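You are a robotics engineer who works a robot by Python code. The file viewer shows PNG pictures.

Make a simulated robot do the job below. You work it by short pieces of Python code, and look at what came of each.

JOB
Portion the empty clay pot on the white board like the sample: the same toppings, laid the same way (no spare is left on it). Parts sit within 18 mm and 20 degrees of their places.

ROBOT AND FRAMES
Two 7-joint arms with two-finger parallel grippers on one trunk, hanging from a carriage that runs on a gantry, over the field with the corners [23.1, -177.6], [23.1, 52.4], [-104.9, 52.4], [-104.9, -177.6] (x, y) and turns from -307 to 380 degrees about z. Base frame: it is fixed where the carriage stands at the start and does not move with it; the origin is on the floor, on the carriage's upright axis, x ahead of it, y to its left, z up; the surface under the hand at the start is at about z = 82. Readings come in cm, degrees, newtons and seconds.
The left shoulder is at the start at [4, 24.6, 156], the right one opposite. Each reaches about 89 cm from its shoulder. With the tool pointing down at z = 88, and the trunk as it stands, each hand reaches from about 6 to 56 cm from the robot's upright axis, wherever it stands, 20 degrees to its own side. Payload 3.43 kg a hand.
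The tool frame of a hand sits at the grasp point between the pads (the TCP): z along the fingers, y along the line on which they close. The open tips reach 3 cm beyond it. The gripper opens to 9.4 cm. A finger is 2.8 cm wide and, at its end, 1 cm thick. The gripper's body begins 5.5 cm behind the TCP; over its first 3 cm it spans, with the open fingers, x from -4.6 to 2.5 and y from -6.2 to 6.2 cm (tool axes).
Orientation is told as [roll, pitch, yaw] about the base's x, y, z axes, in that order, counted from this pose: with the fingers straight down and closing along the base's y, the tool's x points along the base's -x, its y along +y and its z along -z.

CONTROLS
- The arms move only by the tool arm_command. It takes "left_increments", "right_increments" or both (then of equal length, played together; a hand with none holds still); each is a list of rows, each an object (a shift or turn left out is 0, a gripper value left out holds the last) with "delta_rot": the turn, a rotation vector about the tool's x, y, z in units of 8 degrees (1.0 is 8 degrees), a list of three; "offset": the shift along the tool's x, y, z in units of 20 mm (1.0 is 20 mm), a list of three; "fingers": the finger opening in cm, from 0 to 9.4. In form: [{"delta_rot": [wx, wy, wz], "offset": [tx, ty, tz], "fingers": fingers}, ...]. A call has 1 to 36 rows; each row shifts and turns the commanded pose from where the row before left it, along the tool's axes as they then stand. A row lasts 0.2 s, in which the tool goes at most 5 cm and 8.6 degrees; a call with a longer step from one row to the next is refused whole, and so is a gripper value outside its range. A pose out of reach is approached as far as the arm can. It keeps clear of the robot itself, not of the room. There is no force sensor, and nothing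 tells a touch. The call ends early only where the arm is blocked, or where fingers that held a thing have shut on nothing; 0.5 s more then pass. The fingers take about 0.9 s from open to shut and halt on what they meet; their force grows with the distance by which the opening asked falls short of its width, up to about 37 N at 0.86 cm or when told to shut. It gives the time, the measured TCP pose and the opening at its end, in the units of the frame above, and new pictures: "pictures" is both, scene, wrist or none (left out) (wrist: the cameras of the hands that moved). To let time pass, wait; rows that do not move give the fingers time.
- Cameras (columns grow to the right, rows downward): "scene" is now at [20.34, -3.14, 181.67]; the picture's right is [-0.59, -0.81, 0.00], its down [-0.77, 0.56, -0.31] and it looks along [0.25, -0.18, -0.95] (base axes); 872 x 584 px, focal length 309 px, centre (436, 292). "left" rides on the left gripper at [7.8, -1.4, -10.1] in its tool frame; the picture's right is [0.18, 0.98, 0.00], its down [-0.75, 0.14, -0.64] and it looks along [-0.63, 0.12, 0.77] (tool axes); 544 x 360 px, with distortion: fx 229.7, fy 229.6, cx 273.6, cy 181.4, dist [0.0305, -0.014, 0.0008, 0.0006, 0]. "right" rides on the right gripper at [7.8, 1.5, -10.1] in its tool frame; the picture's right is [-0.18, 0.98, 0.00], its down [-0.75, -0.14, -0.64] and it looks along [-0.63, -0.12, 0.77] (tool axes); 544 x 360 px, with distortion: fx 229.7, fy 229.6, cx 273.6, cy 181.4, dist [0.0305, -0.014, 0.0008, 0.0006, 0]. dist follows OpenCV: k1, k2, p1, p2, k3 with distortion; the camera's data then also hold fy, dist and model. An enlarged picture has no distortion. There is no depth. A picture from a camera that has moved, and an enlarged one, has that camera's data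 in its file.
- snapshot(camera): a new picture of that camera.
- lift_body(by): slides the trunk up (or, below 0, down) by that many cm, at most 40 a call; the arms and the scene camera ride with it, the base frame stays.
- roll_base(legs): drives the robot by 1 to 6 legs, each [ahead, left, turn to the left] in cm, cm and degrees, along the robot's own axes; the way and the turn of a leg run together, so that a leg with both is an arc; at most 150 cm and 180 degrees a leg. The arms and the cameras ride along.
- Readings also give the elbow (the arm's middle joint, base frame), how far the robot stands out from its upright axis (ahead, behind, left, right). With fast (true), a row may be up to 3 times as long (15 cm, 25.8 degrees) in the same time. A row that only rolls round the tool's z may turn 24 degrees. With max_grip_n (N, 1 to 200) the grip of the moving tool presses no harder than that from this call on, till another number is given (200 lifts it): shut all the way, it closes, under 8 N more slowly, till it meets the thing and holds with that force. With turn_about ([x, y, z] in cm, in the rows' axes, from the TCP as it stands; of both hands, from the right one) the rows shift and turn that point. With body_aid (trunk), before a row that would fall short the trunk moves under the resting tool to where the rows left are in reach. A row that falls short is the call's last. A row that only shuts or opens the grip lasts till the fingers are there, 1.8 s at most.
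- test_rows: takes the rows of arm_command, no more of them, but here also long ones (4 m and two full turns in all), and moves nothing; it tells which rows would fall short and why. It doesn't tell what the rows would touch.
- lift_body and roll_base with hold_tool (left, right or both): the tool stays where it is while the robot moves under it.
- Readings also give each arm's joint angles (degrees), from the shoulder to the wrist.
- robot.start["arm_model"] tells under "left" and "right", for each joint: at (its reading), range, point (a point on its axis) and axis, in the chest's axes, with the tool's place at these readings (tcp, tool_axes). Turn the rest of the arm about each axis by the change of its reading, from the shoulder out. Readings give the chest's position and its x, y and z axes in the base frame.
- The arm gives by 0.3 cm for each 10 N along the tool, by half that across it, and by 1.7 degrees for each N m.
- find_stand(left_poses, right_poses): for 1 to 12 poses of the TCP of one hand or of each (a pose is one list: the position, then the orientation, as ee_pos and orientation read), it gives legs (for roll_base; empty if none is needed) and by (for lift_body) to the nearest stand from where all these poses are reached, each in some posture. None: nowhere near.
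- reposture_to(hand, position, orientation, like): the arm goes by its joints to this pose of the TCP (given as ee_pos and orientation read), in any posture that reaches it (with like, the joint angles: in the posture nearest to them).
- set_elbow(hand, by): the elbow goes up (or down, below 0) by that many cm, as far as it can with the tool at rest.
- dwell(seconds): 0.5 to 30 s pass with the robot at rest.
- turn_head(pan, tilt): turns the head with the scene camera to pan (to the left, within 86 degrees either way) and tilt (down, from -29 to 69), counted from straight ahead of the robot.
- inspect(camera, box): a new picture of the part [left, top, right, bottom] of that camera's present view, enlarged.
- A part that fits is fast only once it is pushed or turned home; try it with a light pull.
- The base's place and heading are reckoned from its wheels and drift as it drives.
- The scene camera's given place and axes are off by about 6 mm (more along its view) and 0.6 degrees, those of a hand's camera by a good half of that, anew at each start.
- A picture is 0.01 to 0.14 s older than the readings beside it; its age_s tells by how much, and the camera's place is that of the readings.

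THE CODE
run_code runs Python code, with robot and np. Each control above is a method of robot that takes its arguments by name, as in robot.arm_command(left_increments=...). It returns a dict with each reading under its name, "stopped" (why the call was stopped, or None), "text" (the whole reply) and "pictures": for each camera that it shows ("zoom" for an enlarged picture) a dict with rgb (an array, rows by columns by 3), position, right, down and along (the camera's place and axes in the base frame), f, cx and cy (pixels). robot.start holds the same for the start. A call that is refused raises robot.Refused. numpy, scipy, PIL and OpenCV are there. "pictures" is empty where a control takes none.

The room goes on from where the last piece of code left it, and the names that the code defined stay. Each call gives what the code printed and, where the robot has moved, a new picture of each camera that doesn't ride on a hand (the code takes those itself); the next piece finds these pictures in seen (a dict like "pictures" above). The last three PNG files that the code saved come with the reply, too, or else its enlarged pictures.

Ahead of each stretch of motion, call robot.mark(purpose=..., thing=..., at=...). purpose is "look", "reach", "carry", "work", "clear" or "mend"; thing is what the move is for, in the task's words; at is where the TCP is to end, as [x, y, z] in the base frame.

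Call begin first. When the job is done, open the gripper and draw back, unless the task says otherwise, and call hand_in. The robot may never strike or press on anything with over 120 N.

Request:
begin()

```text
The code runs in /workdir/runs/start0.
t: 0.0
left_ee_pos: [53.15, -5.66, 115.23]
left_orientation: [0.0, 0.0, 0.0]
left_finger_gap: 9.41
left_joint angles: [31.6, -16.9, -32.6, 65.9, 20.9, -101.8, 15.6]
left_elbow: [22.8, 13.13, 130.14]
right_ee_pos: [37.54, -53.94, 116.79]
right_orientation: [-0.1, -0.1, 0.0]
right_finger_gap: 9.36
right_joint angles: [-51.2, 108.7, 14.7, 98.7, -50.9, 6.2, 111.7]
right_elbow: [15.0, -56.42, 160.79]
trunk travel left (down, up): [-71.3, 6.8]
robot x, y, heading: [-0.21, -0.1, 0.1]
stands out: [57.9, 9.4, 31.8, 63.6]
chest position: [0.01, -0.01, 155.94]
chest axes: [[1.0, 0.0, 0.0], [0.0, 1.0, 0.0], [0.0, 0.0, 1.0]]
head pan, tilt: [-35.9, 71.9]
at 0 s; pictures: scene
```

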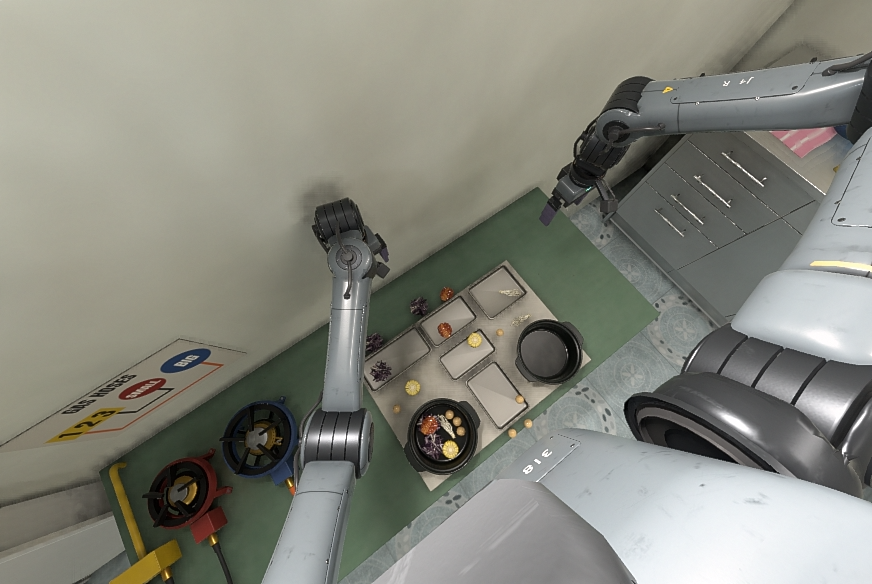

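```python
from PIL import Image
import cv2
def save(p,name,sc=1):
    im=Image.fromarray(p['rgb'] if isinstance(p,dict) else p)
    if sc!=1: im=im.resize((int(im.width*sc),int(im.height*sc)),Image.LANCZOS)
    im.save(name)
print(robot.start.keys())
S0=robot.start['pictures']['scene']
print({k:v for k,v in S0.items() if k!='rgb'})
z1=robot.inspect(camera='scene',box=[340,240,620,500])['pictures']['zoom']
z2=robot.inspect(camera='scene',box=[392,388,492,488])['pictures']['zoom']
z3=robot.inspect(camera='scene',box=[490,295,600,405])['pictures']['zoom']
print({k:v for k,v in z1.items() if k!='rgb'},z1['rgb'].shape)
save(z1,'a.png');save(z2,'b.png');save(z3,'c.png')
```

```text
dict_keys(['stopped', 'text', 't', 'left_ee_pos', 'left_orientation', 'left_finger_gap', 'left_joint angles', 'left_elbow', 'right_ee_pos', 'right_orientation', 'right_finger_gap', 'right_joint angles', 'right_elbow', 'trunk travel left (down, up)', 'robot x, y, heading', 'stands out', 'chest position', 'chest axes', 'head pan, tilt', 'pictures', 'arm_model'])
{'position': array([ 20.34,  -3.14, 181.67]), 'right': array([-0.5858, -0.8104,  0.    ]), 'down': array([-0.7701,  0.5567, -0.3115]), 'along': array([ 0.2524, -0.1825, -0.9503]), 'f': 309.4, 'cx': 436.0, 'cy': 292.0, 'age_s': 0.047}
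{'position': array([ 20.34,  -3.14, 181.67]), 'right': array([-0.5858, -0.8104,  0.    ]), 'down': array([-0.7701,  0.5567, -0.3115]), 'along': array([ 0.2524, -0.1825, -0.9503]), 'f': 695.1, 'cx': 337.2, 'cy': 116.8, 'age_s': 0.047} (584, 872, 3)
at 0 s; pictures: a.png, b.png, c.png
```

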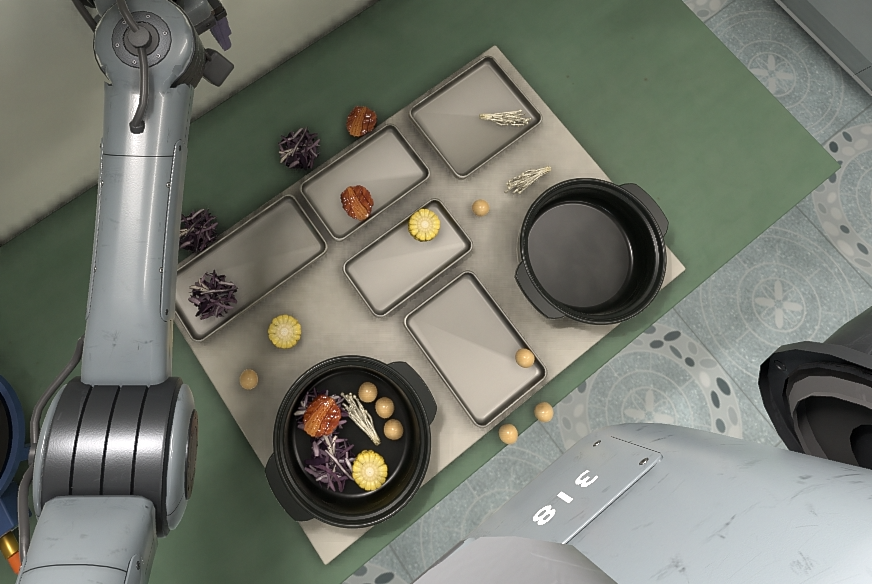

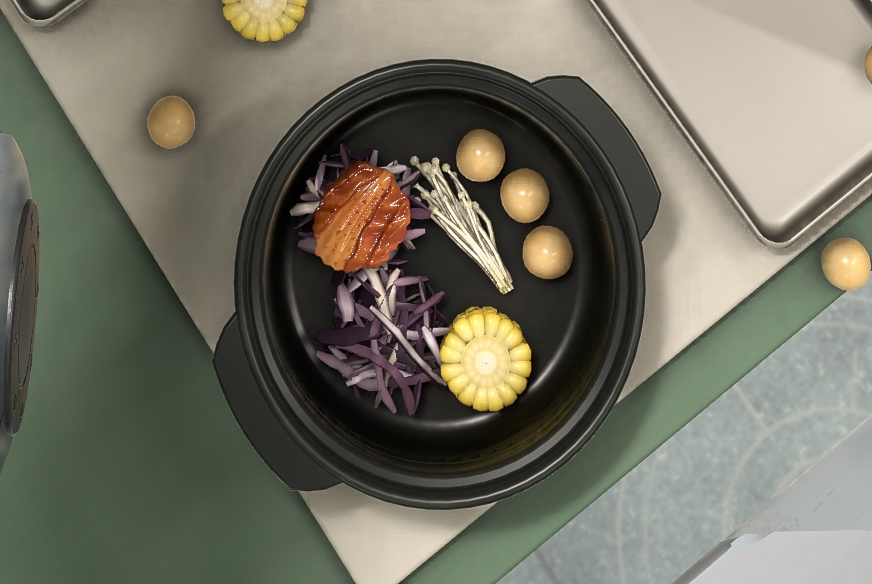

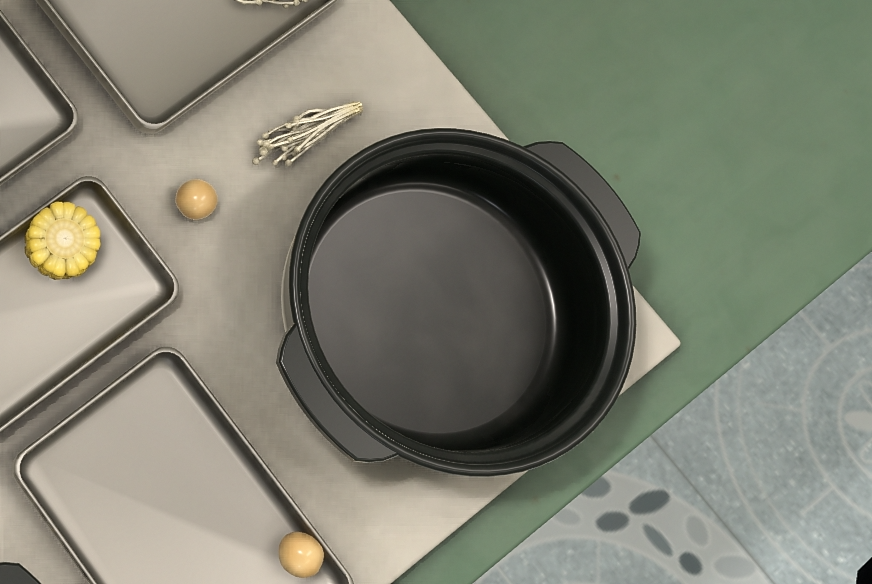

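```python
L0=robot.snapshot(camera='left')['pictures']['left']
R0=robot.snapshot(camera='right')['pictures']['right']
for p in (L0,R0): print({k:v for k,v in p.items() if k!='rgb'})
save(L0,'a.png',2);save(R0,'b.png',2)
z4=robot.inspect(camera='scene',box=[408,402,476,466])['pictures']['zoom']
save(z4,'c.png')
print(robot.start['arm_model'])
```

```text
{'position': array([ 45.44,  -7.23, 125.22]), 'right': array([-1.839e-01,  9.829e-01, -2.000e-04]), 'down': array([0.753 , 0.141 , 0.6427]), 'along': array([ 0.6318,  0.118 , -0.7661]), 'f': 229.7, 'cx': 273.6, 'cy': 181.4, 'fy': 229.6, 'dist': array([ 0.0305, -0.014 ,  0.0008,  0.0006,  0.    ]), 'model': 'radial', 'age_s': 0.024}
{'position': array([ 29.88, -52.45, 126.84]), 'right': array([1.845e-01, 9.829e-01, 8.000e-04]), 'down': array([ 0.7541, -0.142 ,  0.6411]), 'along': array([ 0.6302, -0.1177, -0.7674]), 'f': 229.7, 'cx': 273.6, 'cy': 181.4, 'fy': 229.6, 'dist': array([ 0.0305, -0.014 ,  0.0008,  0.0006,  0.    ]), 'model': 'radial', 'age_s': 0.041}
{'left': {'at': [31.55, -16.93, -32.61, 65.9, 20.88, -101.82, 15.63], 'range': [[-66.0, 170.0], [-23.0, 147.0], [-147.0, 147.0], [2.0, 144.0], [-84.0, 84.0], [-115.0, 115.0], [-172.0, 172.0]], 'point': [[4.0, 17.32, 0.0], [4.0, 24.62, 0.0], [9.09, 21.66, -8.28], [22.95, 13.14, -25.82], [45.78, -3.72, -23.46], [53.14, -5.78, -21.85], [53.14, -5.78, -27.35]], 'axis': [[0.0, -1.0, 0.0], [0.8521, 0.0, 0.5233], [-0.5006, 0.2912, 0.8152], [-0.5876, -0.8058, -0.073], [-0.1975, 0.0553, 0.9787], [-0.2694, -0.963, 0.0001], [-0.0003, 0.0002, 1.0]], 'slides': [False, False, False, False, False, False, False], 'tcp': [53.15, -5.79, -40.85], 'tool_axes': [[-1.0, -0.0001, -0.0003], [-0.0001, 1.0, -0.0002], [0.0003, -0.0002, -1.0]]}, 'right': {'at': [-51.17, 108.71, 14.65, 98.65, -50.92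, 6.19, 111.66], 'range': [[-66.0, 170.0], [-23.0, 147.0], [-147.0, 147.0], [2.0, 144.0], [-84.0, 84.0], [-115.0, 115.0], [-172.0, 172.0]], 'point': [[4.0, -17.32, 0.0], [4.0, -24.62, 0.0], [6.54, -34.24, 2.05], [14.95, -56.45, 4.93], [37.22, -53.04, -12.48], [37.53, -53.83, -20.25], [37.53, -53.83, -25.75]], 'axis': [[0.0, -1.0, 0.0], [-0.627, 0.0, 0.7791], [0.2499, -0.9472, 0.2011], [0.5553, 0.3103, 0.7716], [0.3664, -0.9242, 0.108], [0.9296, 0.3685, -0.0001], [0.0, -0.0002, -1.0]], 'slides': [False, False, False, False, False, False, False], 'tcp': [37.53, -53.83, -39.25], 'tool_axes': [[-1.0, 0.0007, 0.0], [0.0007, 1.0, -0.0002], [0.0, -0.0002, -1.0]]}}
at 0 s; pictures: a.png, b.png, c.png
```

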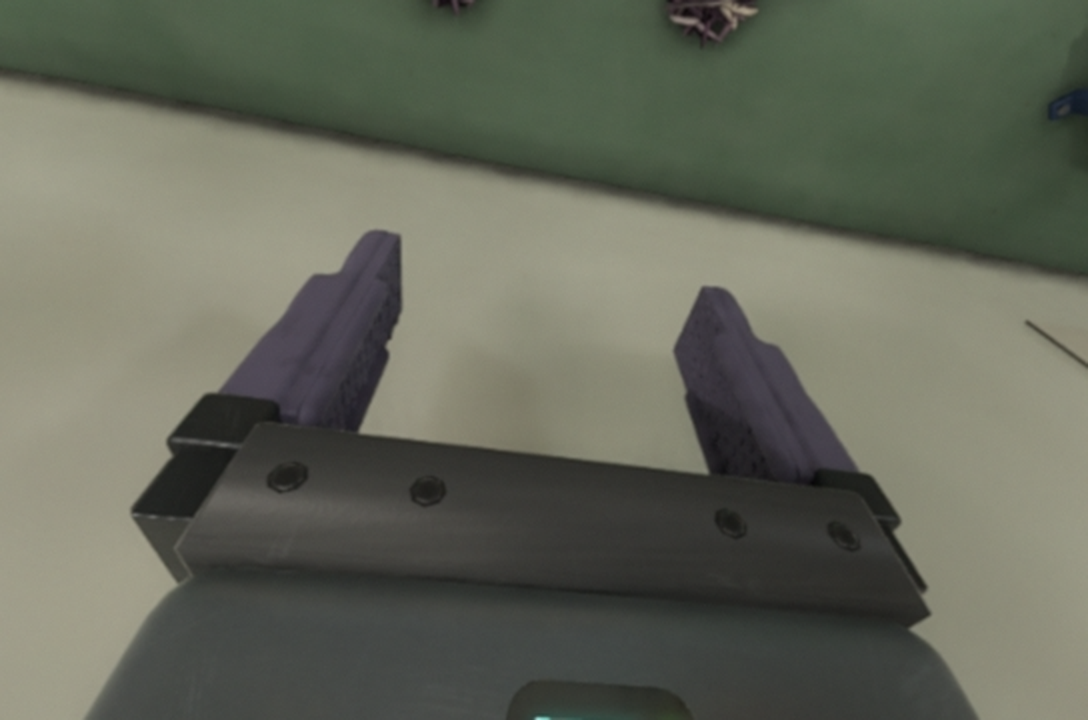

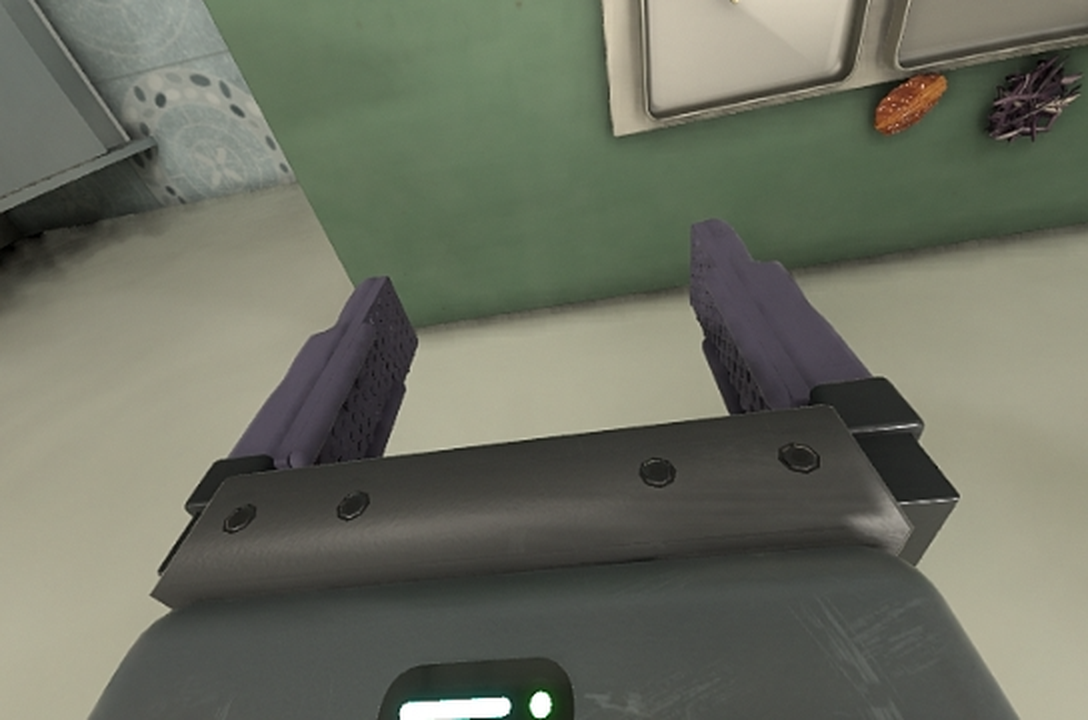

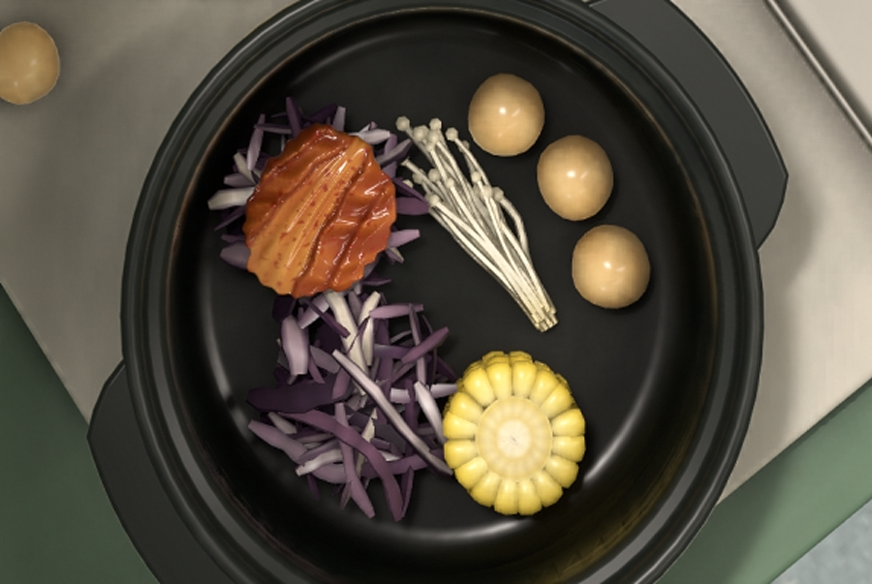

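```python
def ray(p,u,v):
    if 'dist' in p and p.get('dist') is not None:
        K=np.array([[p['f'],0,p['cx']],[0,p.get('fy',p['f']),p['cy']],[0,0,1]])
        x,y=cv2.undistortPoints(np.array([[[u,v]]],float),K,np.array(p['dist'],float))[0,0]
    else:
        x=(u-p['cx'])/p['f'];y=(v-p['cy'])/p.get('fy',p['f'])
    d=np.array(p['along'])+x*np.array(p['right'])+y*np.array(p['down'])
    return np.array(p['position'],float),d/np.linalg.norm(d)
def onz(p,u,v,z):
    o,d=ray(p,u,v);return o+d*(z-o[2])/d[2]
def proj(p,P):
    P=np.asarray(P,float);D=P-np.array(p['position'])
    Z=D@np.array(p['along']);x=D@np.array(p['right'])/Z;y=D@np.array(p['down'])/Z
    if 'dist' in p and p.get('dist') is not None:
        k1,k2,p1,p2,k3=p['dist'];r2=x*x+y*y;r2=np.minimum(r2,3.0)
        c=1+k1*r2+k2*r2*r2+k3*r2**3
        x,y=x*c+2*p1*x*y+p2*(r2+2*x*x),y*c+p1*(r2+2*y*y)+2*p2*x*y
    u=p['cx']+p['f']*x;v=p['cy']+p.get('fy',p['f'])*y
    u=np.where(Z>0,u,-1e4)
    return np.stack([u,v],-1)
def tri(obs):
    A=np.zeros((3,3));b=np.zeros(3);rs=[]
    for p,u,v in obs:
        o,d=ray(p,u,v);M=np.eye(3)-np.outer(d,d);A+=M;b+=M@o;rs.append((o,M))
    X=np.linalg.solve(A,b)
    return X,[round(float(np.linalg.norm(M@(X-o))),2) for o,M in rs]
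def ortho(pics,z,x0,x1,y0,y1,s=20,grid=5):
    # picture up = +x, picture left = +y
    W=int((y1-y0)*s);H=int((x1-x0)*s)
    c,r=np.meshgrid(np.arange(W),np.arange(H))
    P=np.stack([x1-r/s,y1-c/s,np.full(c.shape,z,float)],-1)
    out=np.zeros((H,W,3),np.uint8);best=np.full((H,W),-1.0)
    for p in pics:
        uv=proj(p,P).astype(np.float32);h,w=p['rgb'].shape[:2]
        m=np.minimum(np.minimum(uv[...,0],w-1-uv[...,0]),np.minimum(uv[...,1],h-1-uv[...,1]))
        im=cv2.remap(p['rgb'],uv[...,0],uv[...,1],cv2.INTER_CUBIC)
        k=(m>best)&(m>=0);out[k]=im[k];best[k]=m[k]
    if grid:
        ov=out.copy()
        for x in np.arange(np.ceil(x0/grid)*grid,x1,grid):
            r=int((x1-x)*s);cv2.line(ov,(0,r),(W,r),(0,255,255),1);cv2.putText(out,'%g'%x,(2,r-2),0,0.45,(0,255,255),1);cv2.putText(ov,'%g'%x,(2,r-2),0,0.45,(0,255,255),1)
        for y in np.arange(np.ceil(y0/grid)*grid,y1,grid):
            c=int((y1-y)*s);cv2.line(ov,(c,0),(c,H),(0,255,255),1);cv2.putText(out,'%g'%y,(c+2,12),0,0.45,(0,255,255),1);cv2.putText(ov,'%g'%y,(c+2,12),0,0.45,(0,255,255),1)
        out=cv2.addWeighted(out,0.75,ov,0.25,0)
    return out
def tiles(x0,y0,x1,y1,w=145,h=97):
    T=[]
    for a in np.linspace(x0,x1-w,int(np.ceil((x1-x0-w)/(w*0.8)))+1):
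        for b in np.linspace(y0,y1-h,int(np.ceil((y1-y0-h)/(h*0.8)))+1):
            T.append(robot.inspect(camera='scene',box=[int(a),int(b),int(a)+w,int(b)+h])['pictures']['zoom'])
    return T
T0=tiles(340,240,620,510)
print(len(T0))
save(ortho(T0,82.5,8,68,-50,22,s=20),'a.png')
print(tri([(S0,506.5,260.5),(R0,614/2,136/2)]), tri([(z1,496,46),(R0,614/2,136/2)]))
print(tri([(z1,361,121),(R0,910/2,103/2)]), tri([(z1,298,149),(R0,1035/2,100/2)]))
```

```text
12
(array([ 41.5076643 , -48.65028869,  83.02510983]), [0.02, 0.02]) (array([ 41.46513605, -48.65870942,  83.13259552]), [0.01, 0.01])
(array([ 43.67078665, -24.46064406,  83.44440075]), [0.15, 0.15]) (array([ 45.45138096, -14.40188862,  83.48578924]), [0.3, 0.3])
at 0 s; pictures: a.png
```

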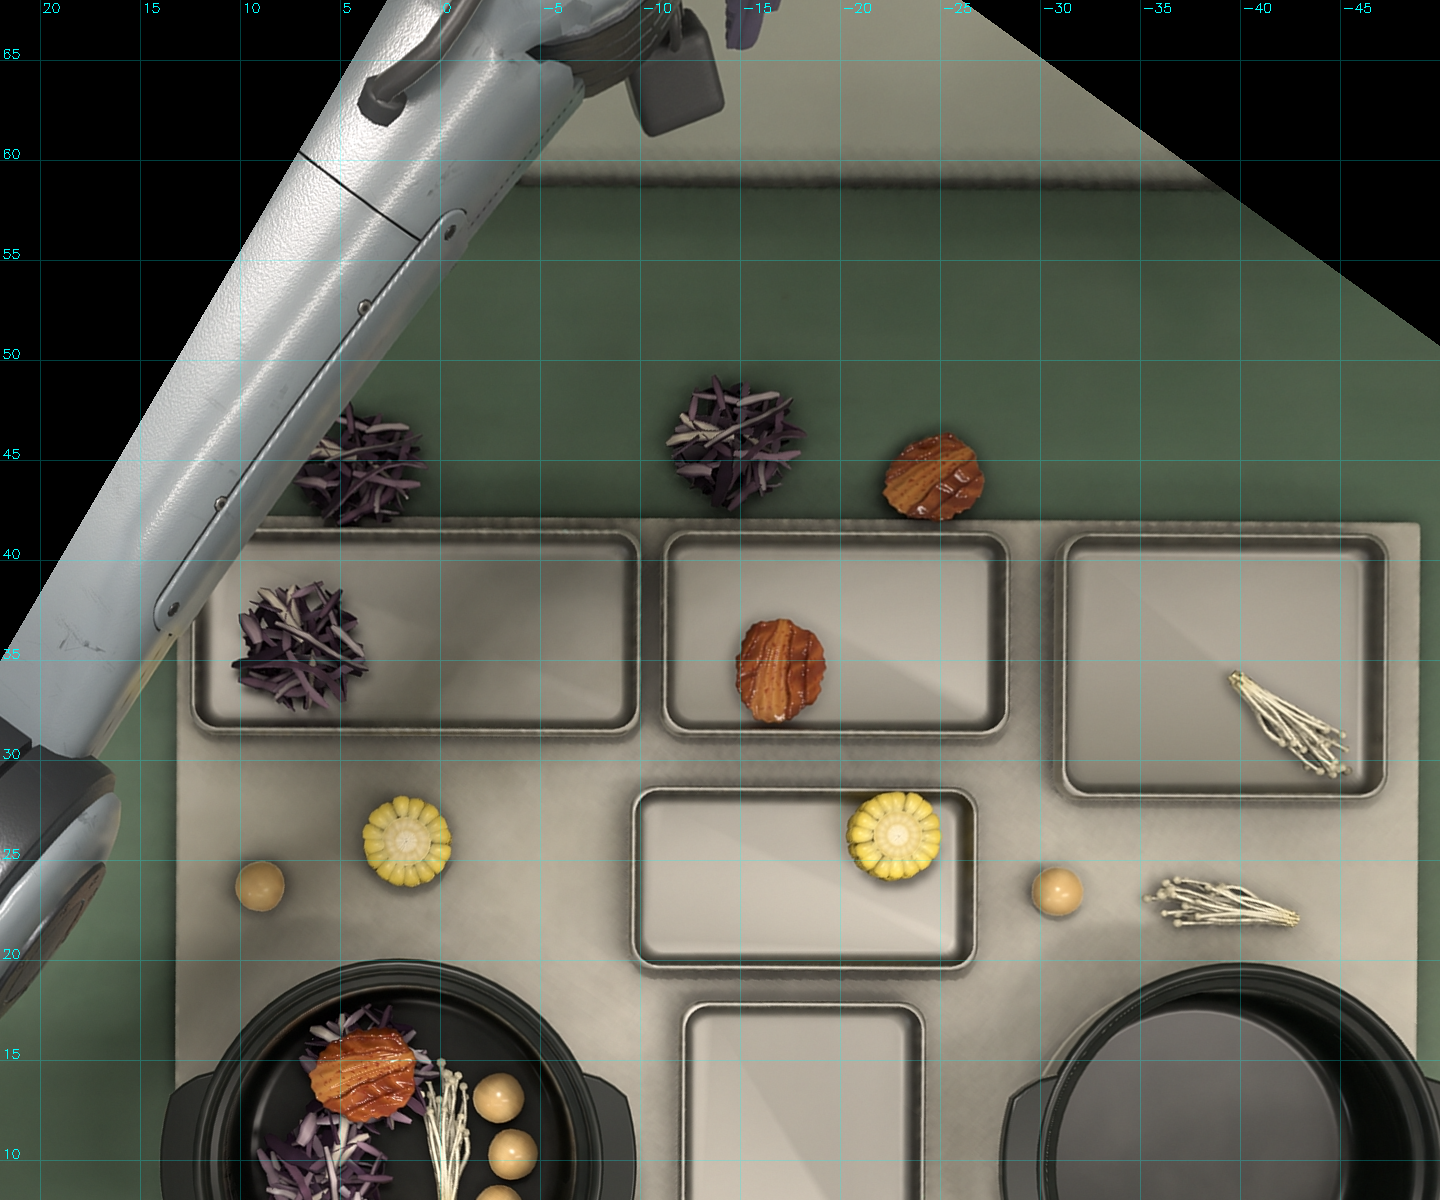

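```python
save(ortho(T0,82.5,-10,52,-55,20,s=18),'a.png')
save(ortho(T0,84,-3,23,-11,15,s=40,grid=2),'b.png')
save(ortho(T0,84,-3,26,-53,-24,s=36,grid=2),'c.png')
```

```text
at 0 s; pictures: a.png, b.png, c.png
```

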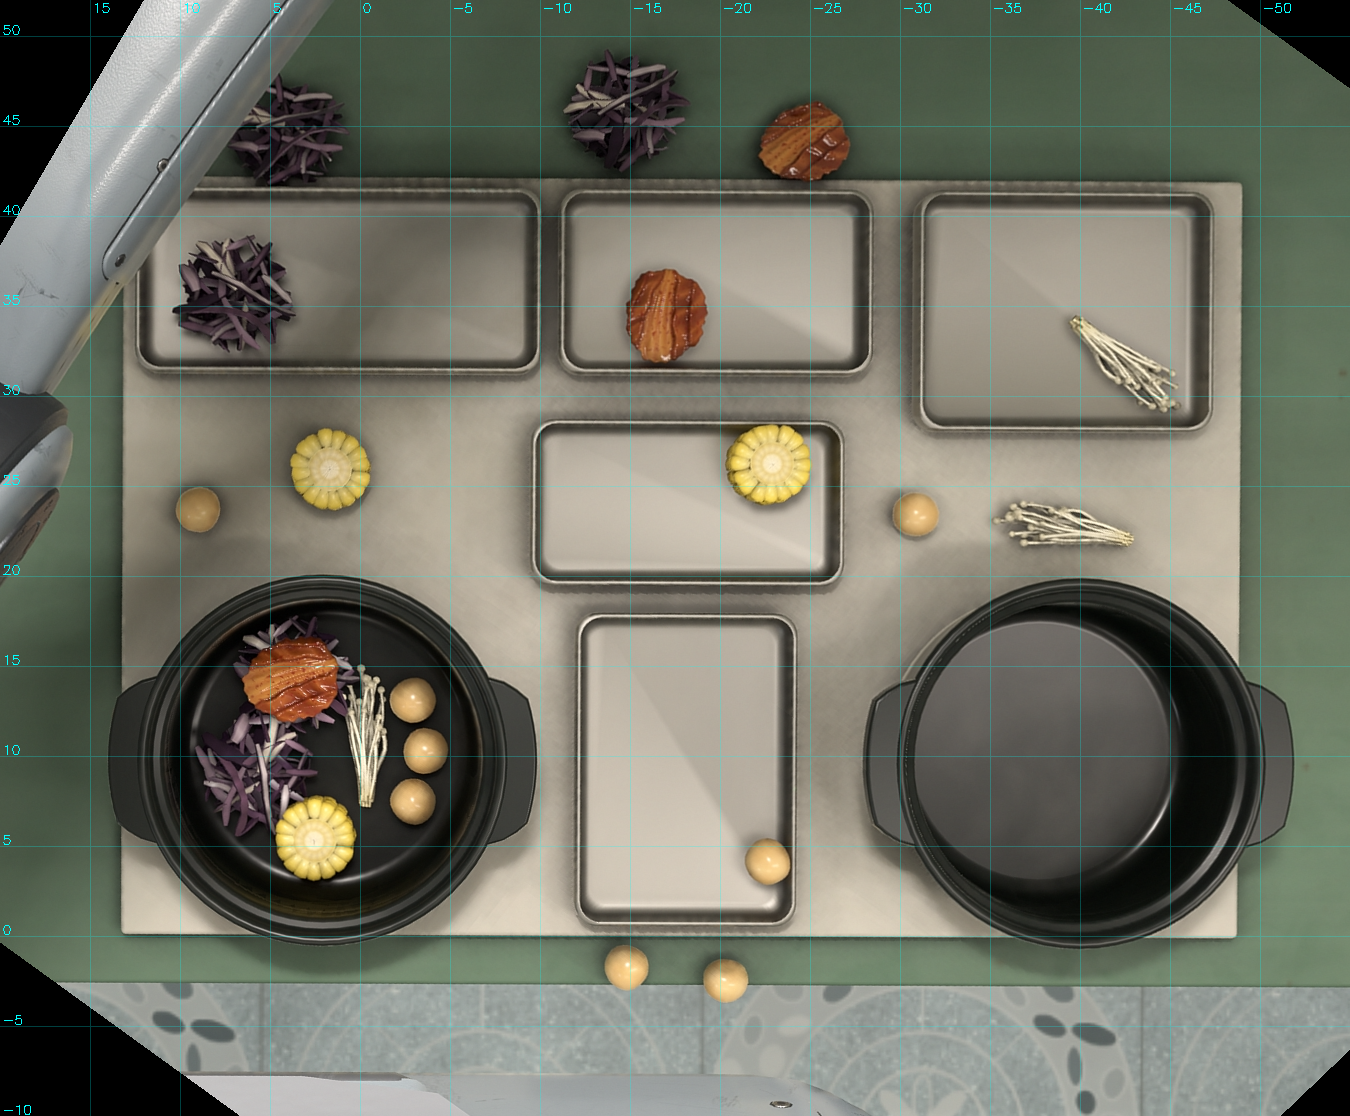

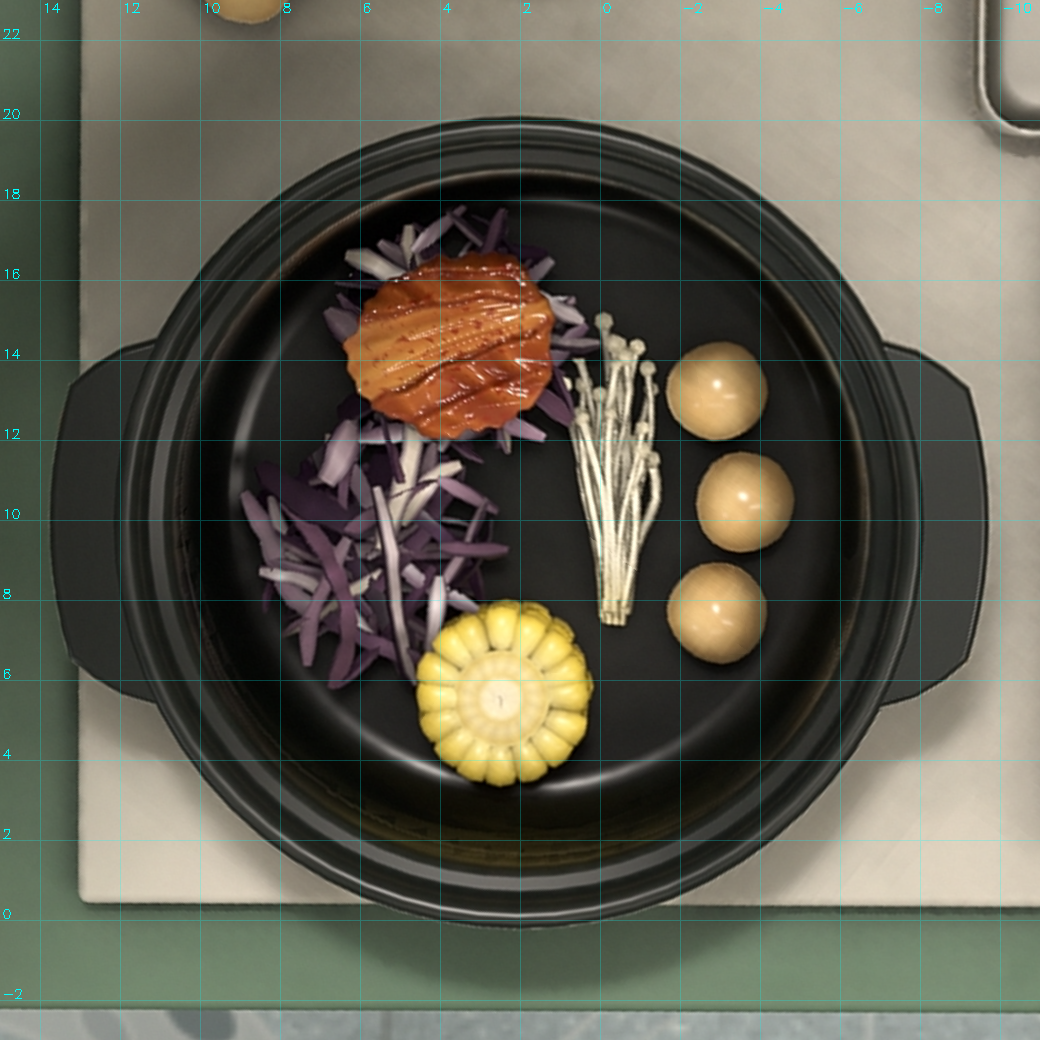

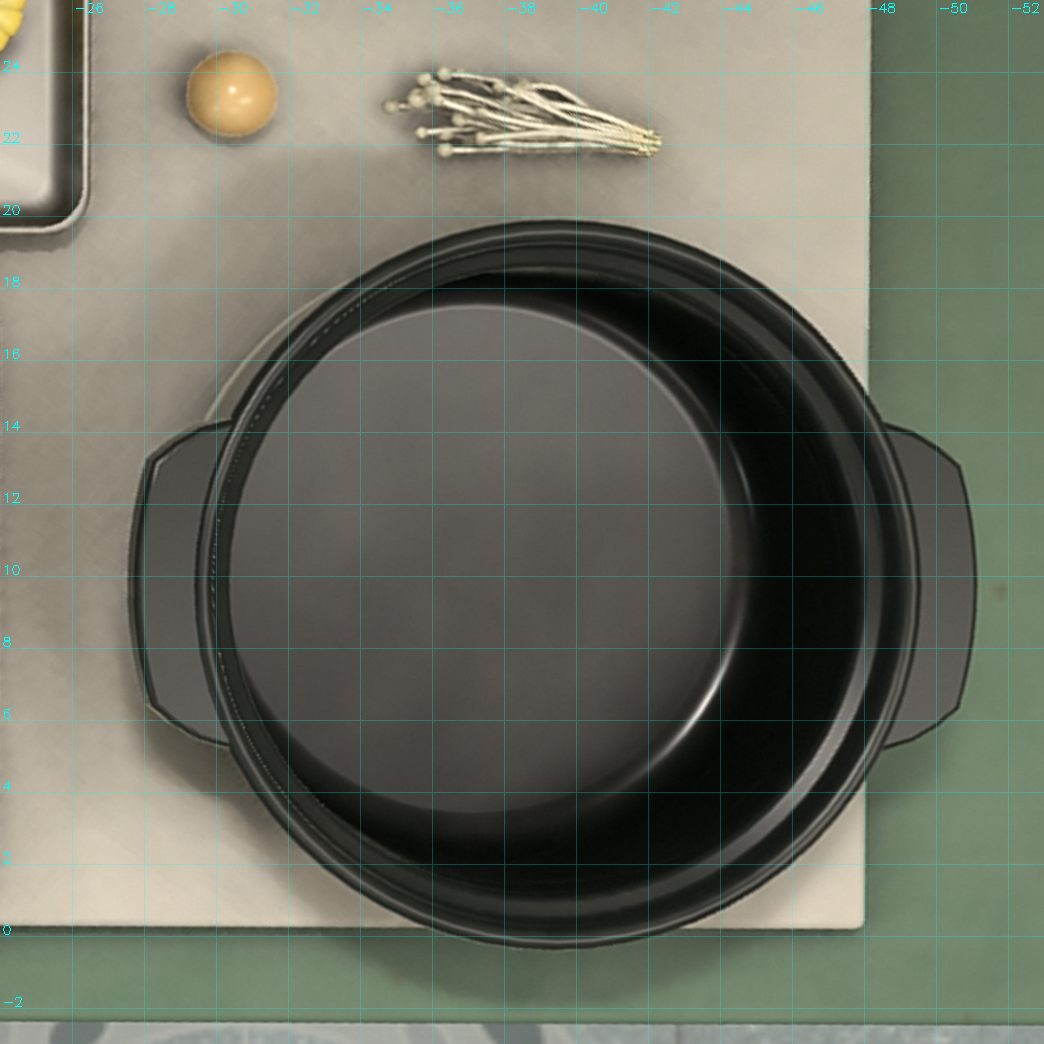

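```python
def zoomat(P,cam='scene',base=None,w=120):
    base=base or robot.snapshot(camera=cam)['pictures'][cam]
    u,v=proj(base,P);h=w*base['rgb'].shape[0]/base['rgb'].shape[1]
    H,W=base['rgb'].shape[:2]
    u=min(max(u,w/2),W-w/2);v=min(max(v,h/2),H-h/2)
    return robot.inspect(camera=cam,box=[int(round(u-w/2)),int(round(v-h/2)),int(round(u+w/2)),int(round(v+h/2))])['pictures']['zoom']
def patch(pics,x,y,z,r=4.5,s=45,grid=2): return ortho(pics,z,x-r,x+r,y-r,y+r,s=s,grid=grid)
def gam(im,g=0.6): return (255*(im/255.)**g).astype(np.uint8)
def sheet(ims,n):
    h=min(i.shape[0] for i in ims);w=min(i.shape[1] for i in ims);ims=[i[:h,:w] for i in ims]
    while len(ims)%n: ims.append(np.zeros_like(ims[0]))
    return np.vstack([np.hstack(ims[i:i+n]) for i in range(0,len(ims),n)])
save(gam(sheet([patch(T0,*c) for c in [(45.4,-14.4,84),(35.5,7,84.5),(44.3,4,84),(9.3,5.8,85),(14.5,3.4,85),(16,-31,83)]],3)),'a.png')
save(gam(sheet([patch(T0,*c) for c in [(14.5,3.5,87),(34.2,-16.8,84),(43.7,-24.4,83.4),(11.2,-0.3,84.5),(22.8,-38.7,83.5),(31.7,-42,83.5)]],3),0.8),'b.png')
save(S0,'c.png',2)
```

```text
at 0 s; pictures: a.png, b.png, c.png
```

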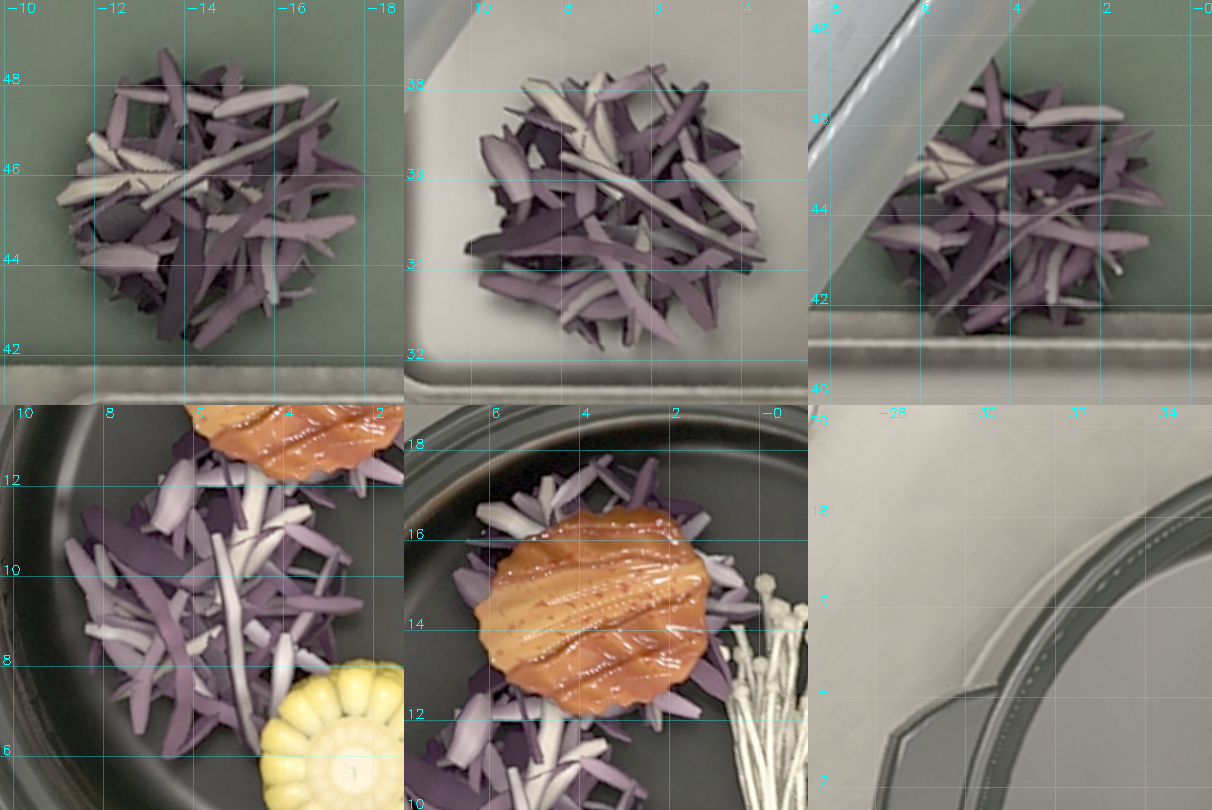

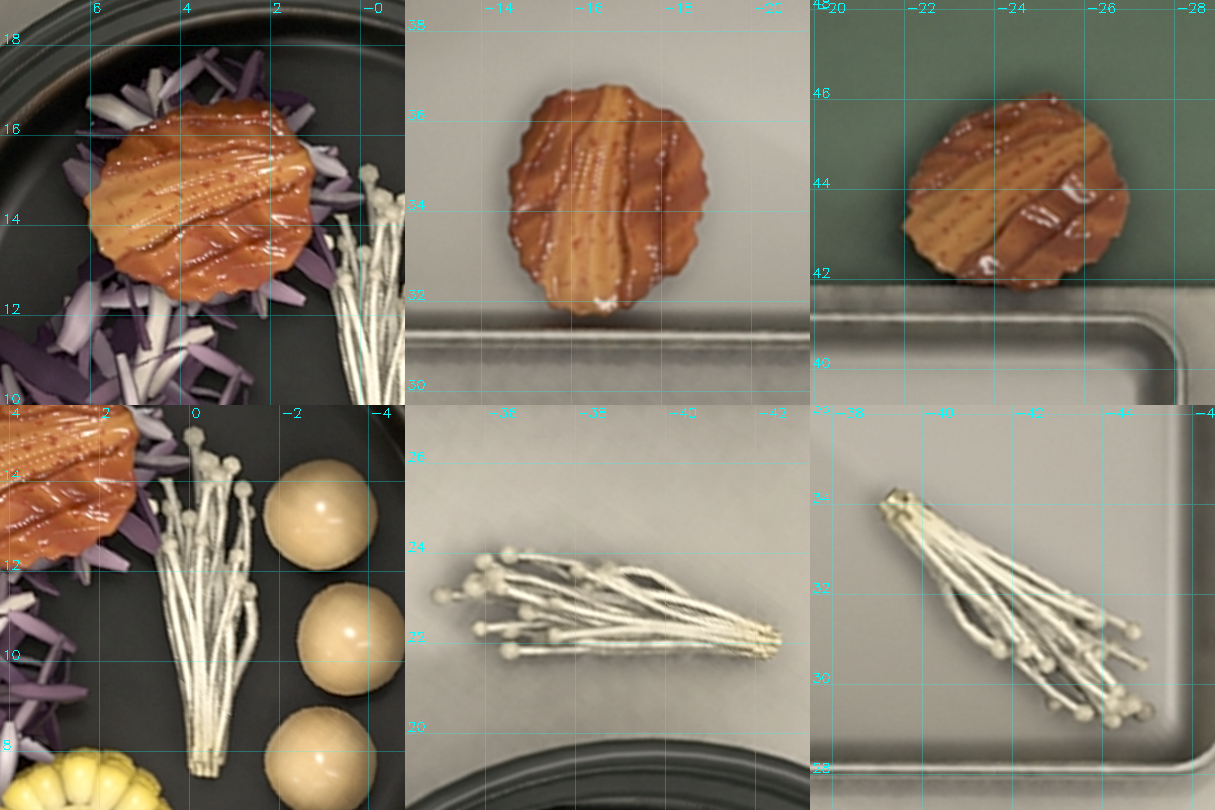

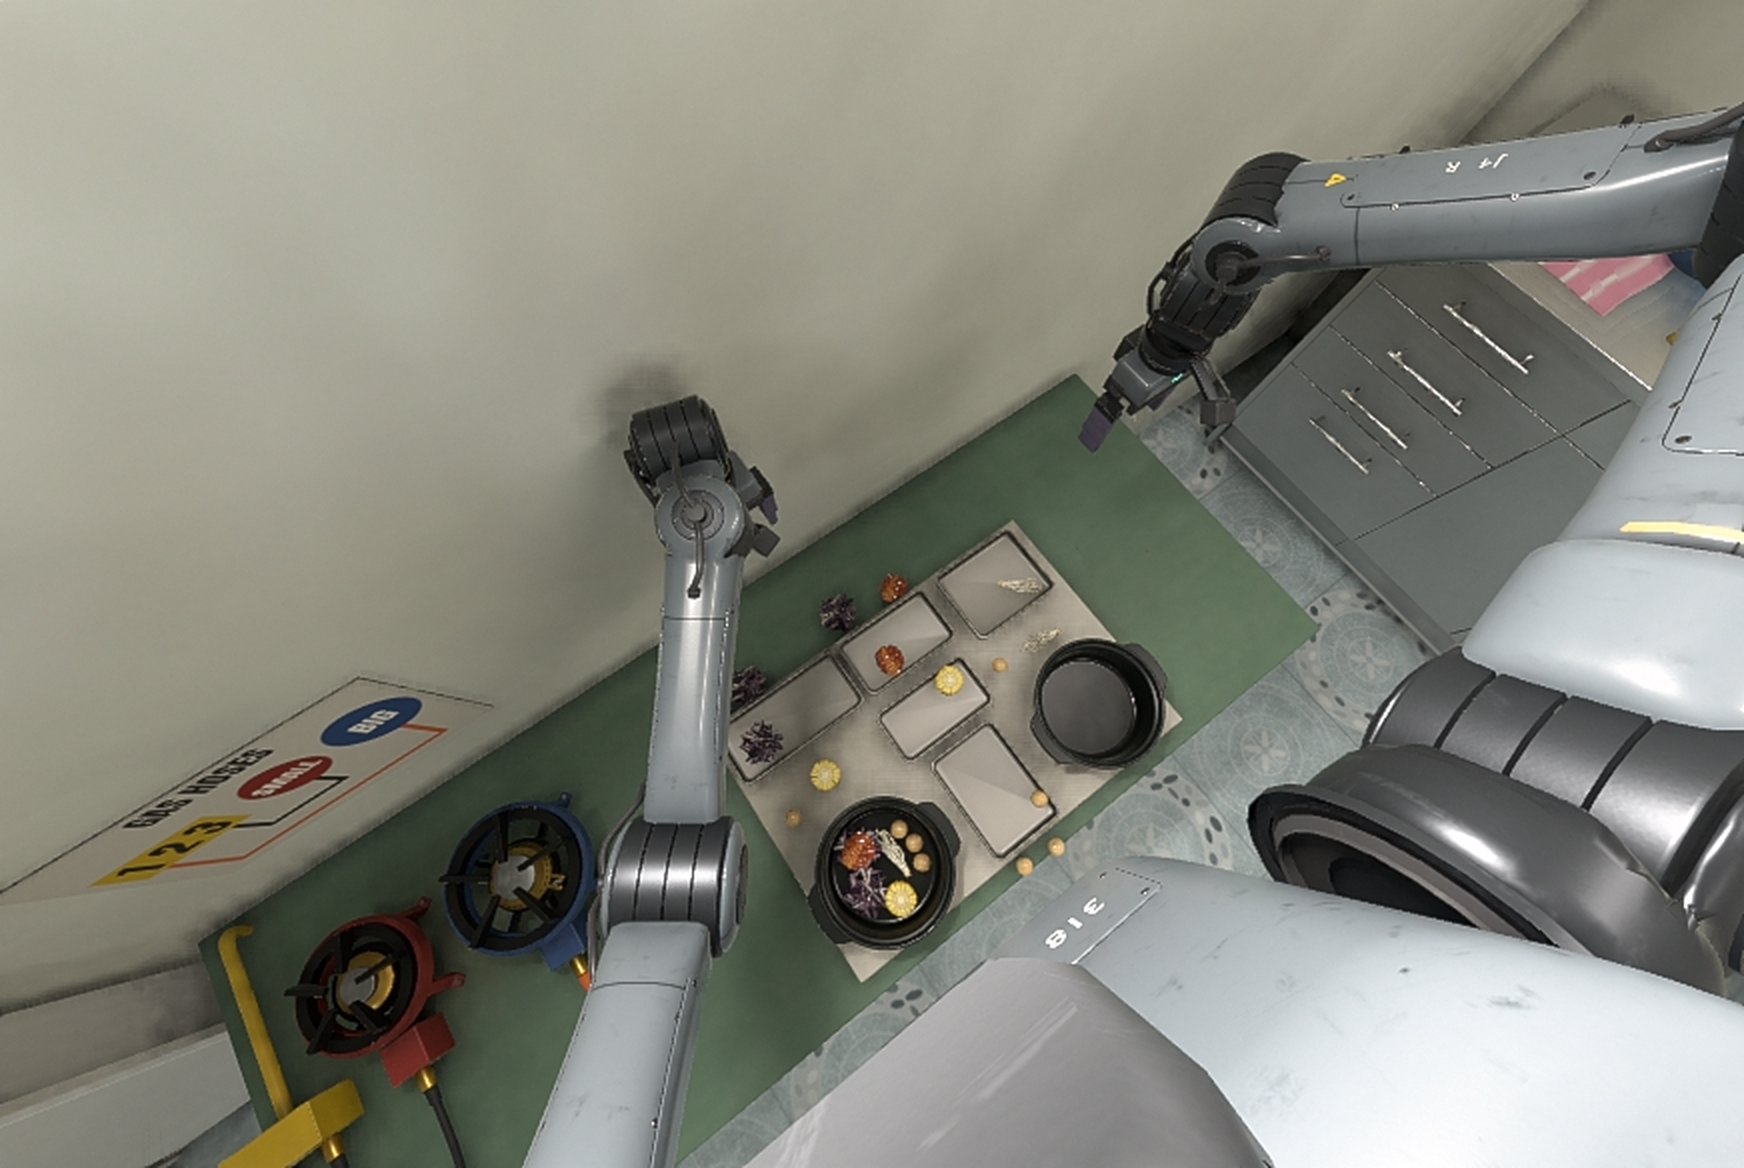

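```python
def rotmatch(tpl,mask,img,angs=np.arange(0,360,2)):
    # turn img so that it matches tpl (masked); returns best list (score, angle by which img is turned CCW, shift)
    res=[];h,w=img.shape[:2]
    for a in angs:
        M=cv2.getRotationMatrix2D((w/2,h/2),float(a),1)
        r=cv2.warpAffine(img,M,(w,h),borderMode=cv2.BORDER_CONSTANT)
        m=cv2.matchTemplate(r,tpl,cv2.TM_CCOEFF_NORMED,mask=mask);m[~np.isfinite(m)]=-1
        _,s,_,l=cv2.minMaxLoc(m)
        res.append((round(s,3),int(a),l[0]+tpl.shape[1]/2-w/2,l[1]+tpl.shape[0]/2-h/2))
    return sorted(res,reverse=True)
def purp(im):
    f=im.astype(np.float32);g=f[...,0].copy();g[(f[...,1]>f[...,0]+1)]=20
    return cv2.GaussianBlur(np.sqrt(g),(0,0),1.5)
s=25
A=purp(patch(T0,45.4,-14.4,84,r=4.6,s=s,grid=0))
c1=patch(T0,9.3,5.5,85,r=3.5,s=s,grid=0);c2=patch(T0,14.6,3.4,85,r=3.5,s=s,grid=0)
def msk(c):
    f=c.astype(int);h=c.shape[0];yy,xx=np.mgrid[:h,:h]
    m=((xx-h/2)**2+(yy-h/2)**2<(3.4*s)**2)&~(cv2.dilate(((f[...,0]-f[...,2])>35).astype(np.uint8),np.ones((5,5)))>0)
    return m.astype(np.float32)
r1=rotmatch(purp(c1),msk(c1),A);r2=rotmatch(purp(c2),msk(c2),A)
print(r1[:5]);print(r2[:12])
C1=purp(patch(T0,9.3,5.5,85,r=4.6,s=s,grid=0));r3=rotmatch(purp(c2),msk(c2),C1);print(r3[:8])
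def rot(im,a): 
    h,w=im.shape[:2];return cv2.warpAffine(im,cv2.getRotationMatrix2D((w/2,h/2),float(a),1),(w,h))
save(gam(sheet([patch(T0,14.6,3.4,85,grid=0,s=55),rot(patch(T0,45.4,-14.4,84,grid=0,s=55),r2[0][1]),rot(patch(T0,35.5,7,84.5,grid=0,s=55),r2[0][1]+57),rot(patch(T0,9.3,5.5,85,grid=0,s=55),r2[0][1]-r1[0][1])],2)),'a.png')
print(robot.find_stand(right_poses=[[35.5,7,86,0,0,0],[45.4,-14.4,85,0,0,0],[23.6,8.9,86,0,0,0],[10,-37,87,0,0,0],[4.3,-22,86,0,0,90]])['text'])
```

```text
[(0.788, 250, 7.0, 8.5), (0.781, 252, 7.0, 8.5), (0.709, 248, 6.0, 10.5), (0.683, 254, 8.0, 7.5), (0.594, 246, 5.0, 12.5)]
[(0.704, 320, 10.0, -0.5), (0.682, 322, 9.0, -0.5), (0.571, 318, 11.0, -0.5), (0.534, 324, 8.0, -1.5), (0.418, 316, 15.0, -2.5), (0.393, 326, 4.0, 2.5), (0.388, 328, 1.0, 3.5), (0.387, 184, 1.0, 2.5), (0.381, 314, 18.0, -3.5), (0.376, 186, 0.0, 1.5), (0.367, 182, 4.0, 1.5), (0.364, 330, -1.0, 4.5)]
[(0.446, 70, 1.0, 2.0), (0.425, 294, 3.0, -5.0), (0.425, 292, 3.0, -4.0), (0.42, 68, 2.0, 2.0), (0.42, 48, 27.0, -7.0), (0.415, 284, 25.0, -16.0), (0.414, 46, 27.0, -7.0), (0.412, 298, 7.0, 1.0)]
legs: [[7.5, 7.5, 0.0]]
by: -10.0
at 0 s; pictures: scene, a.png
```

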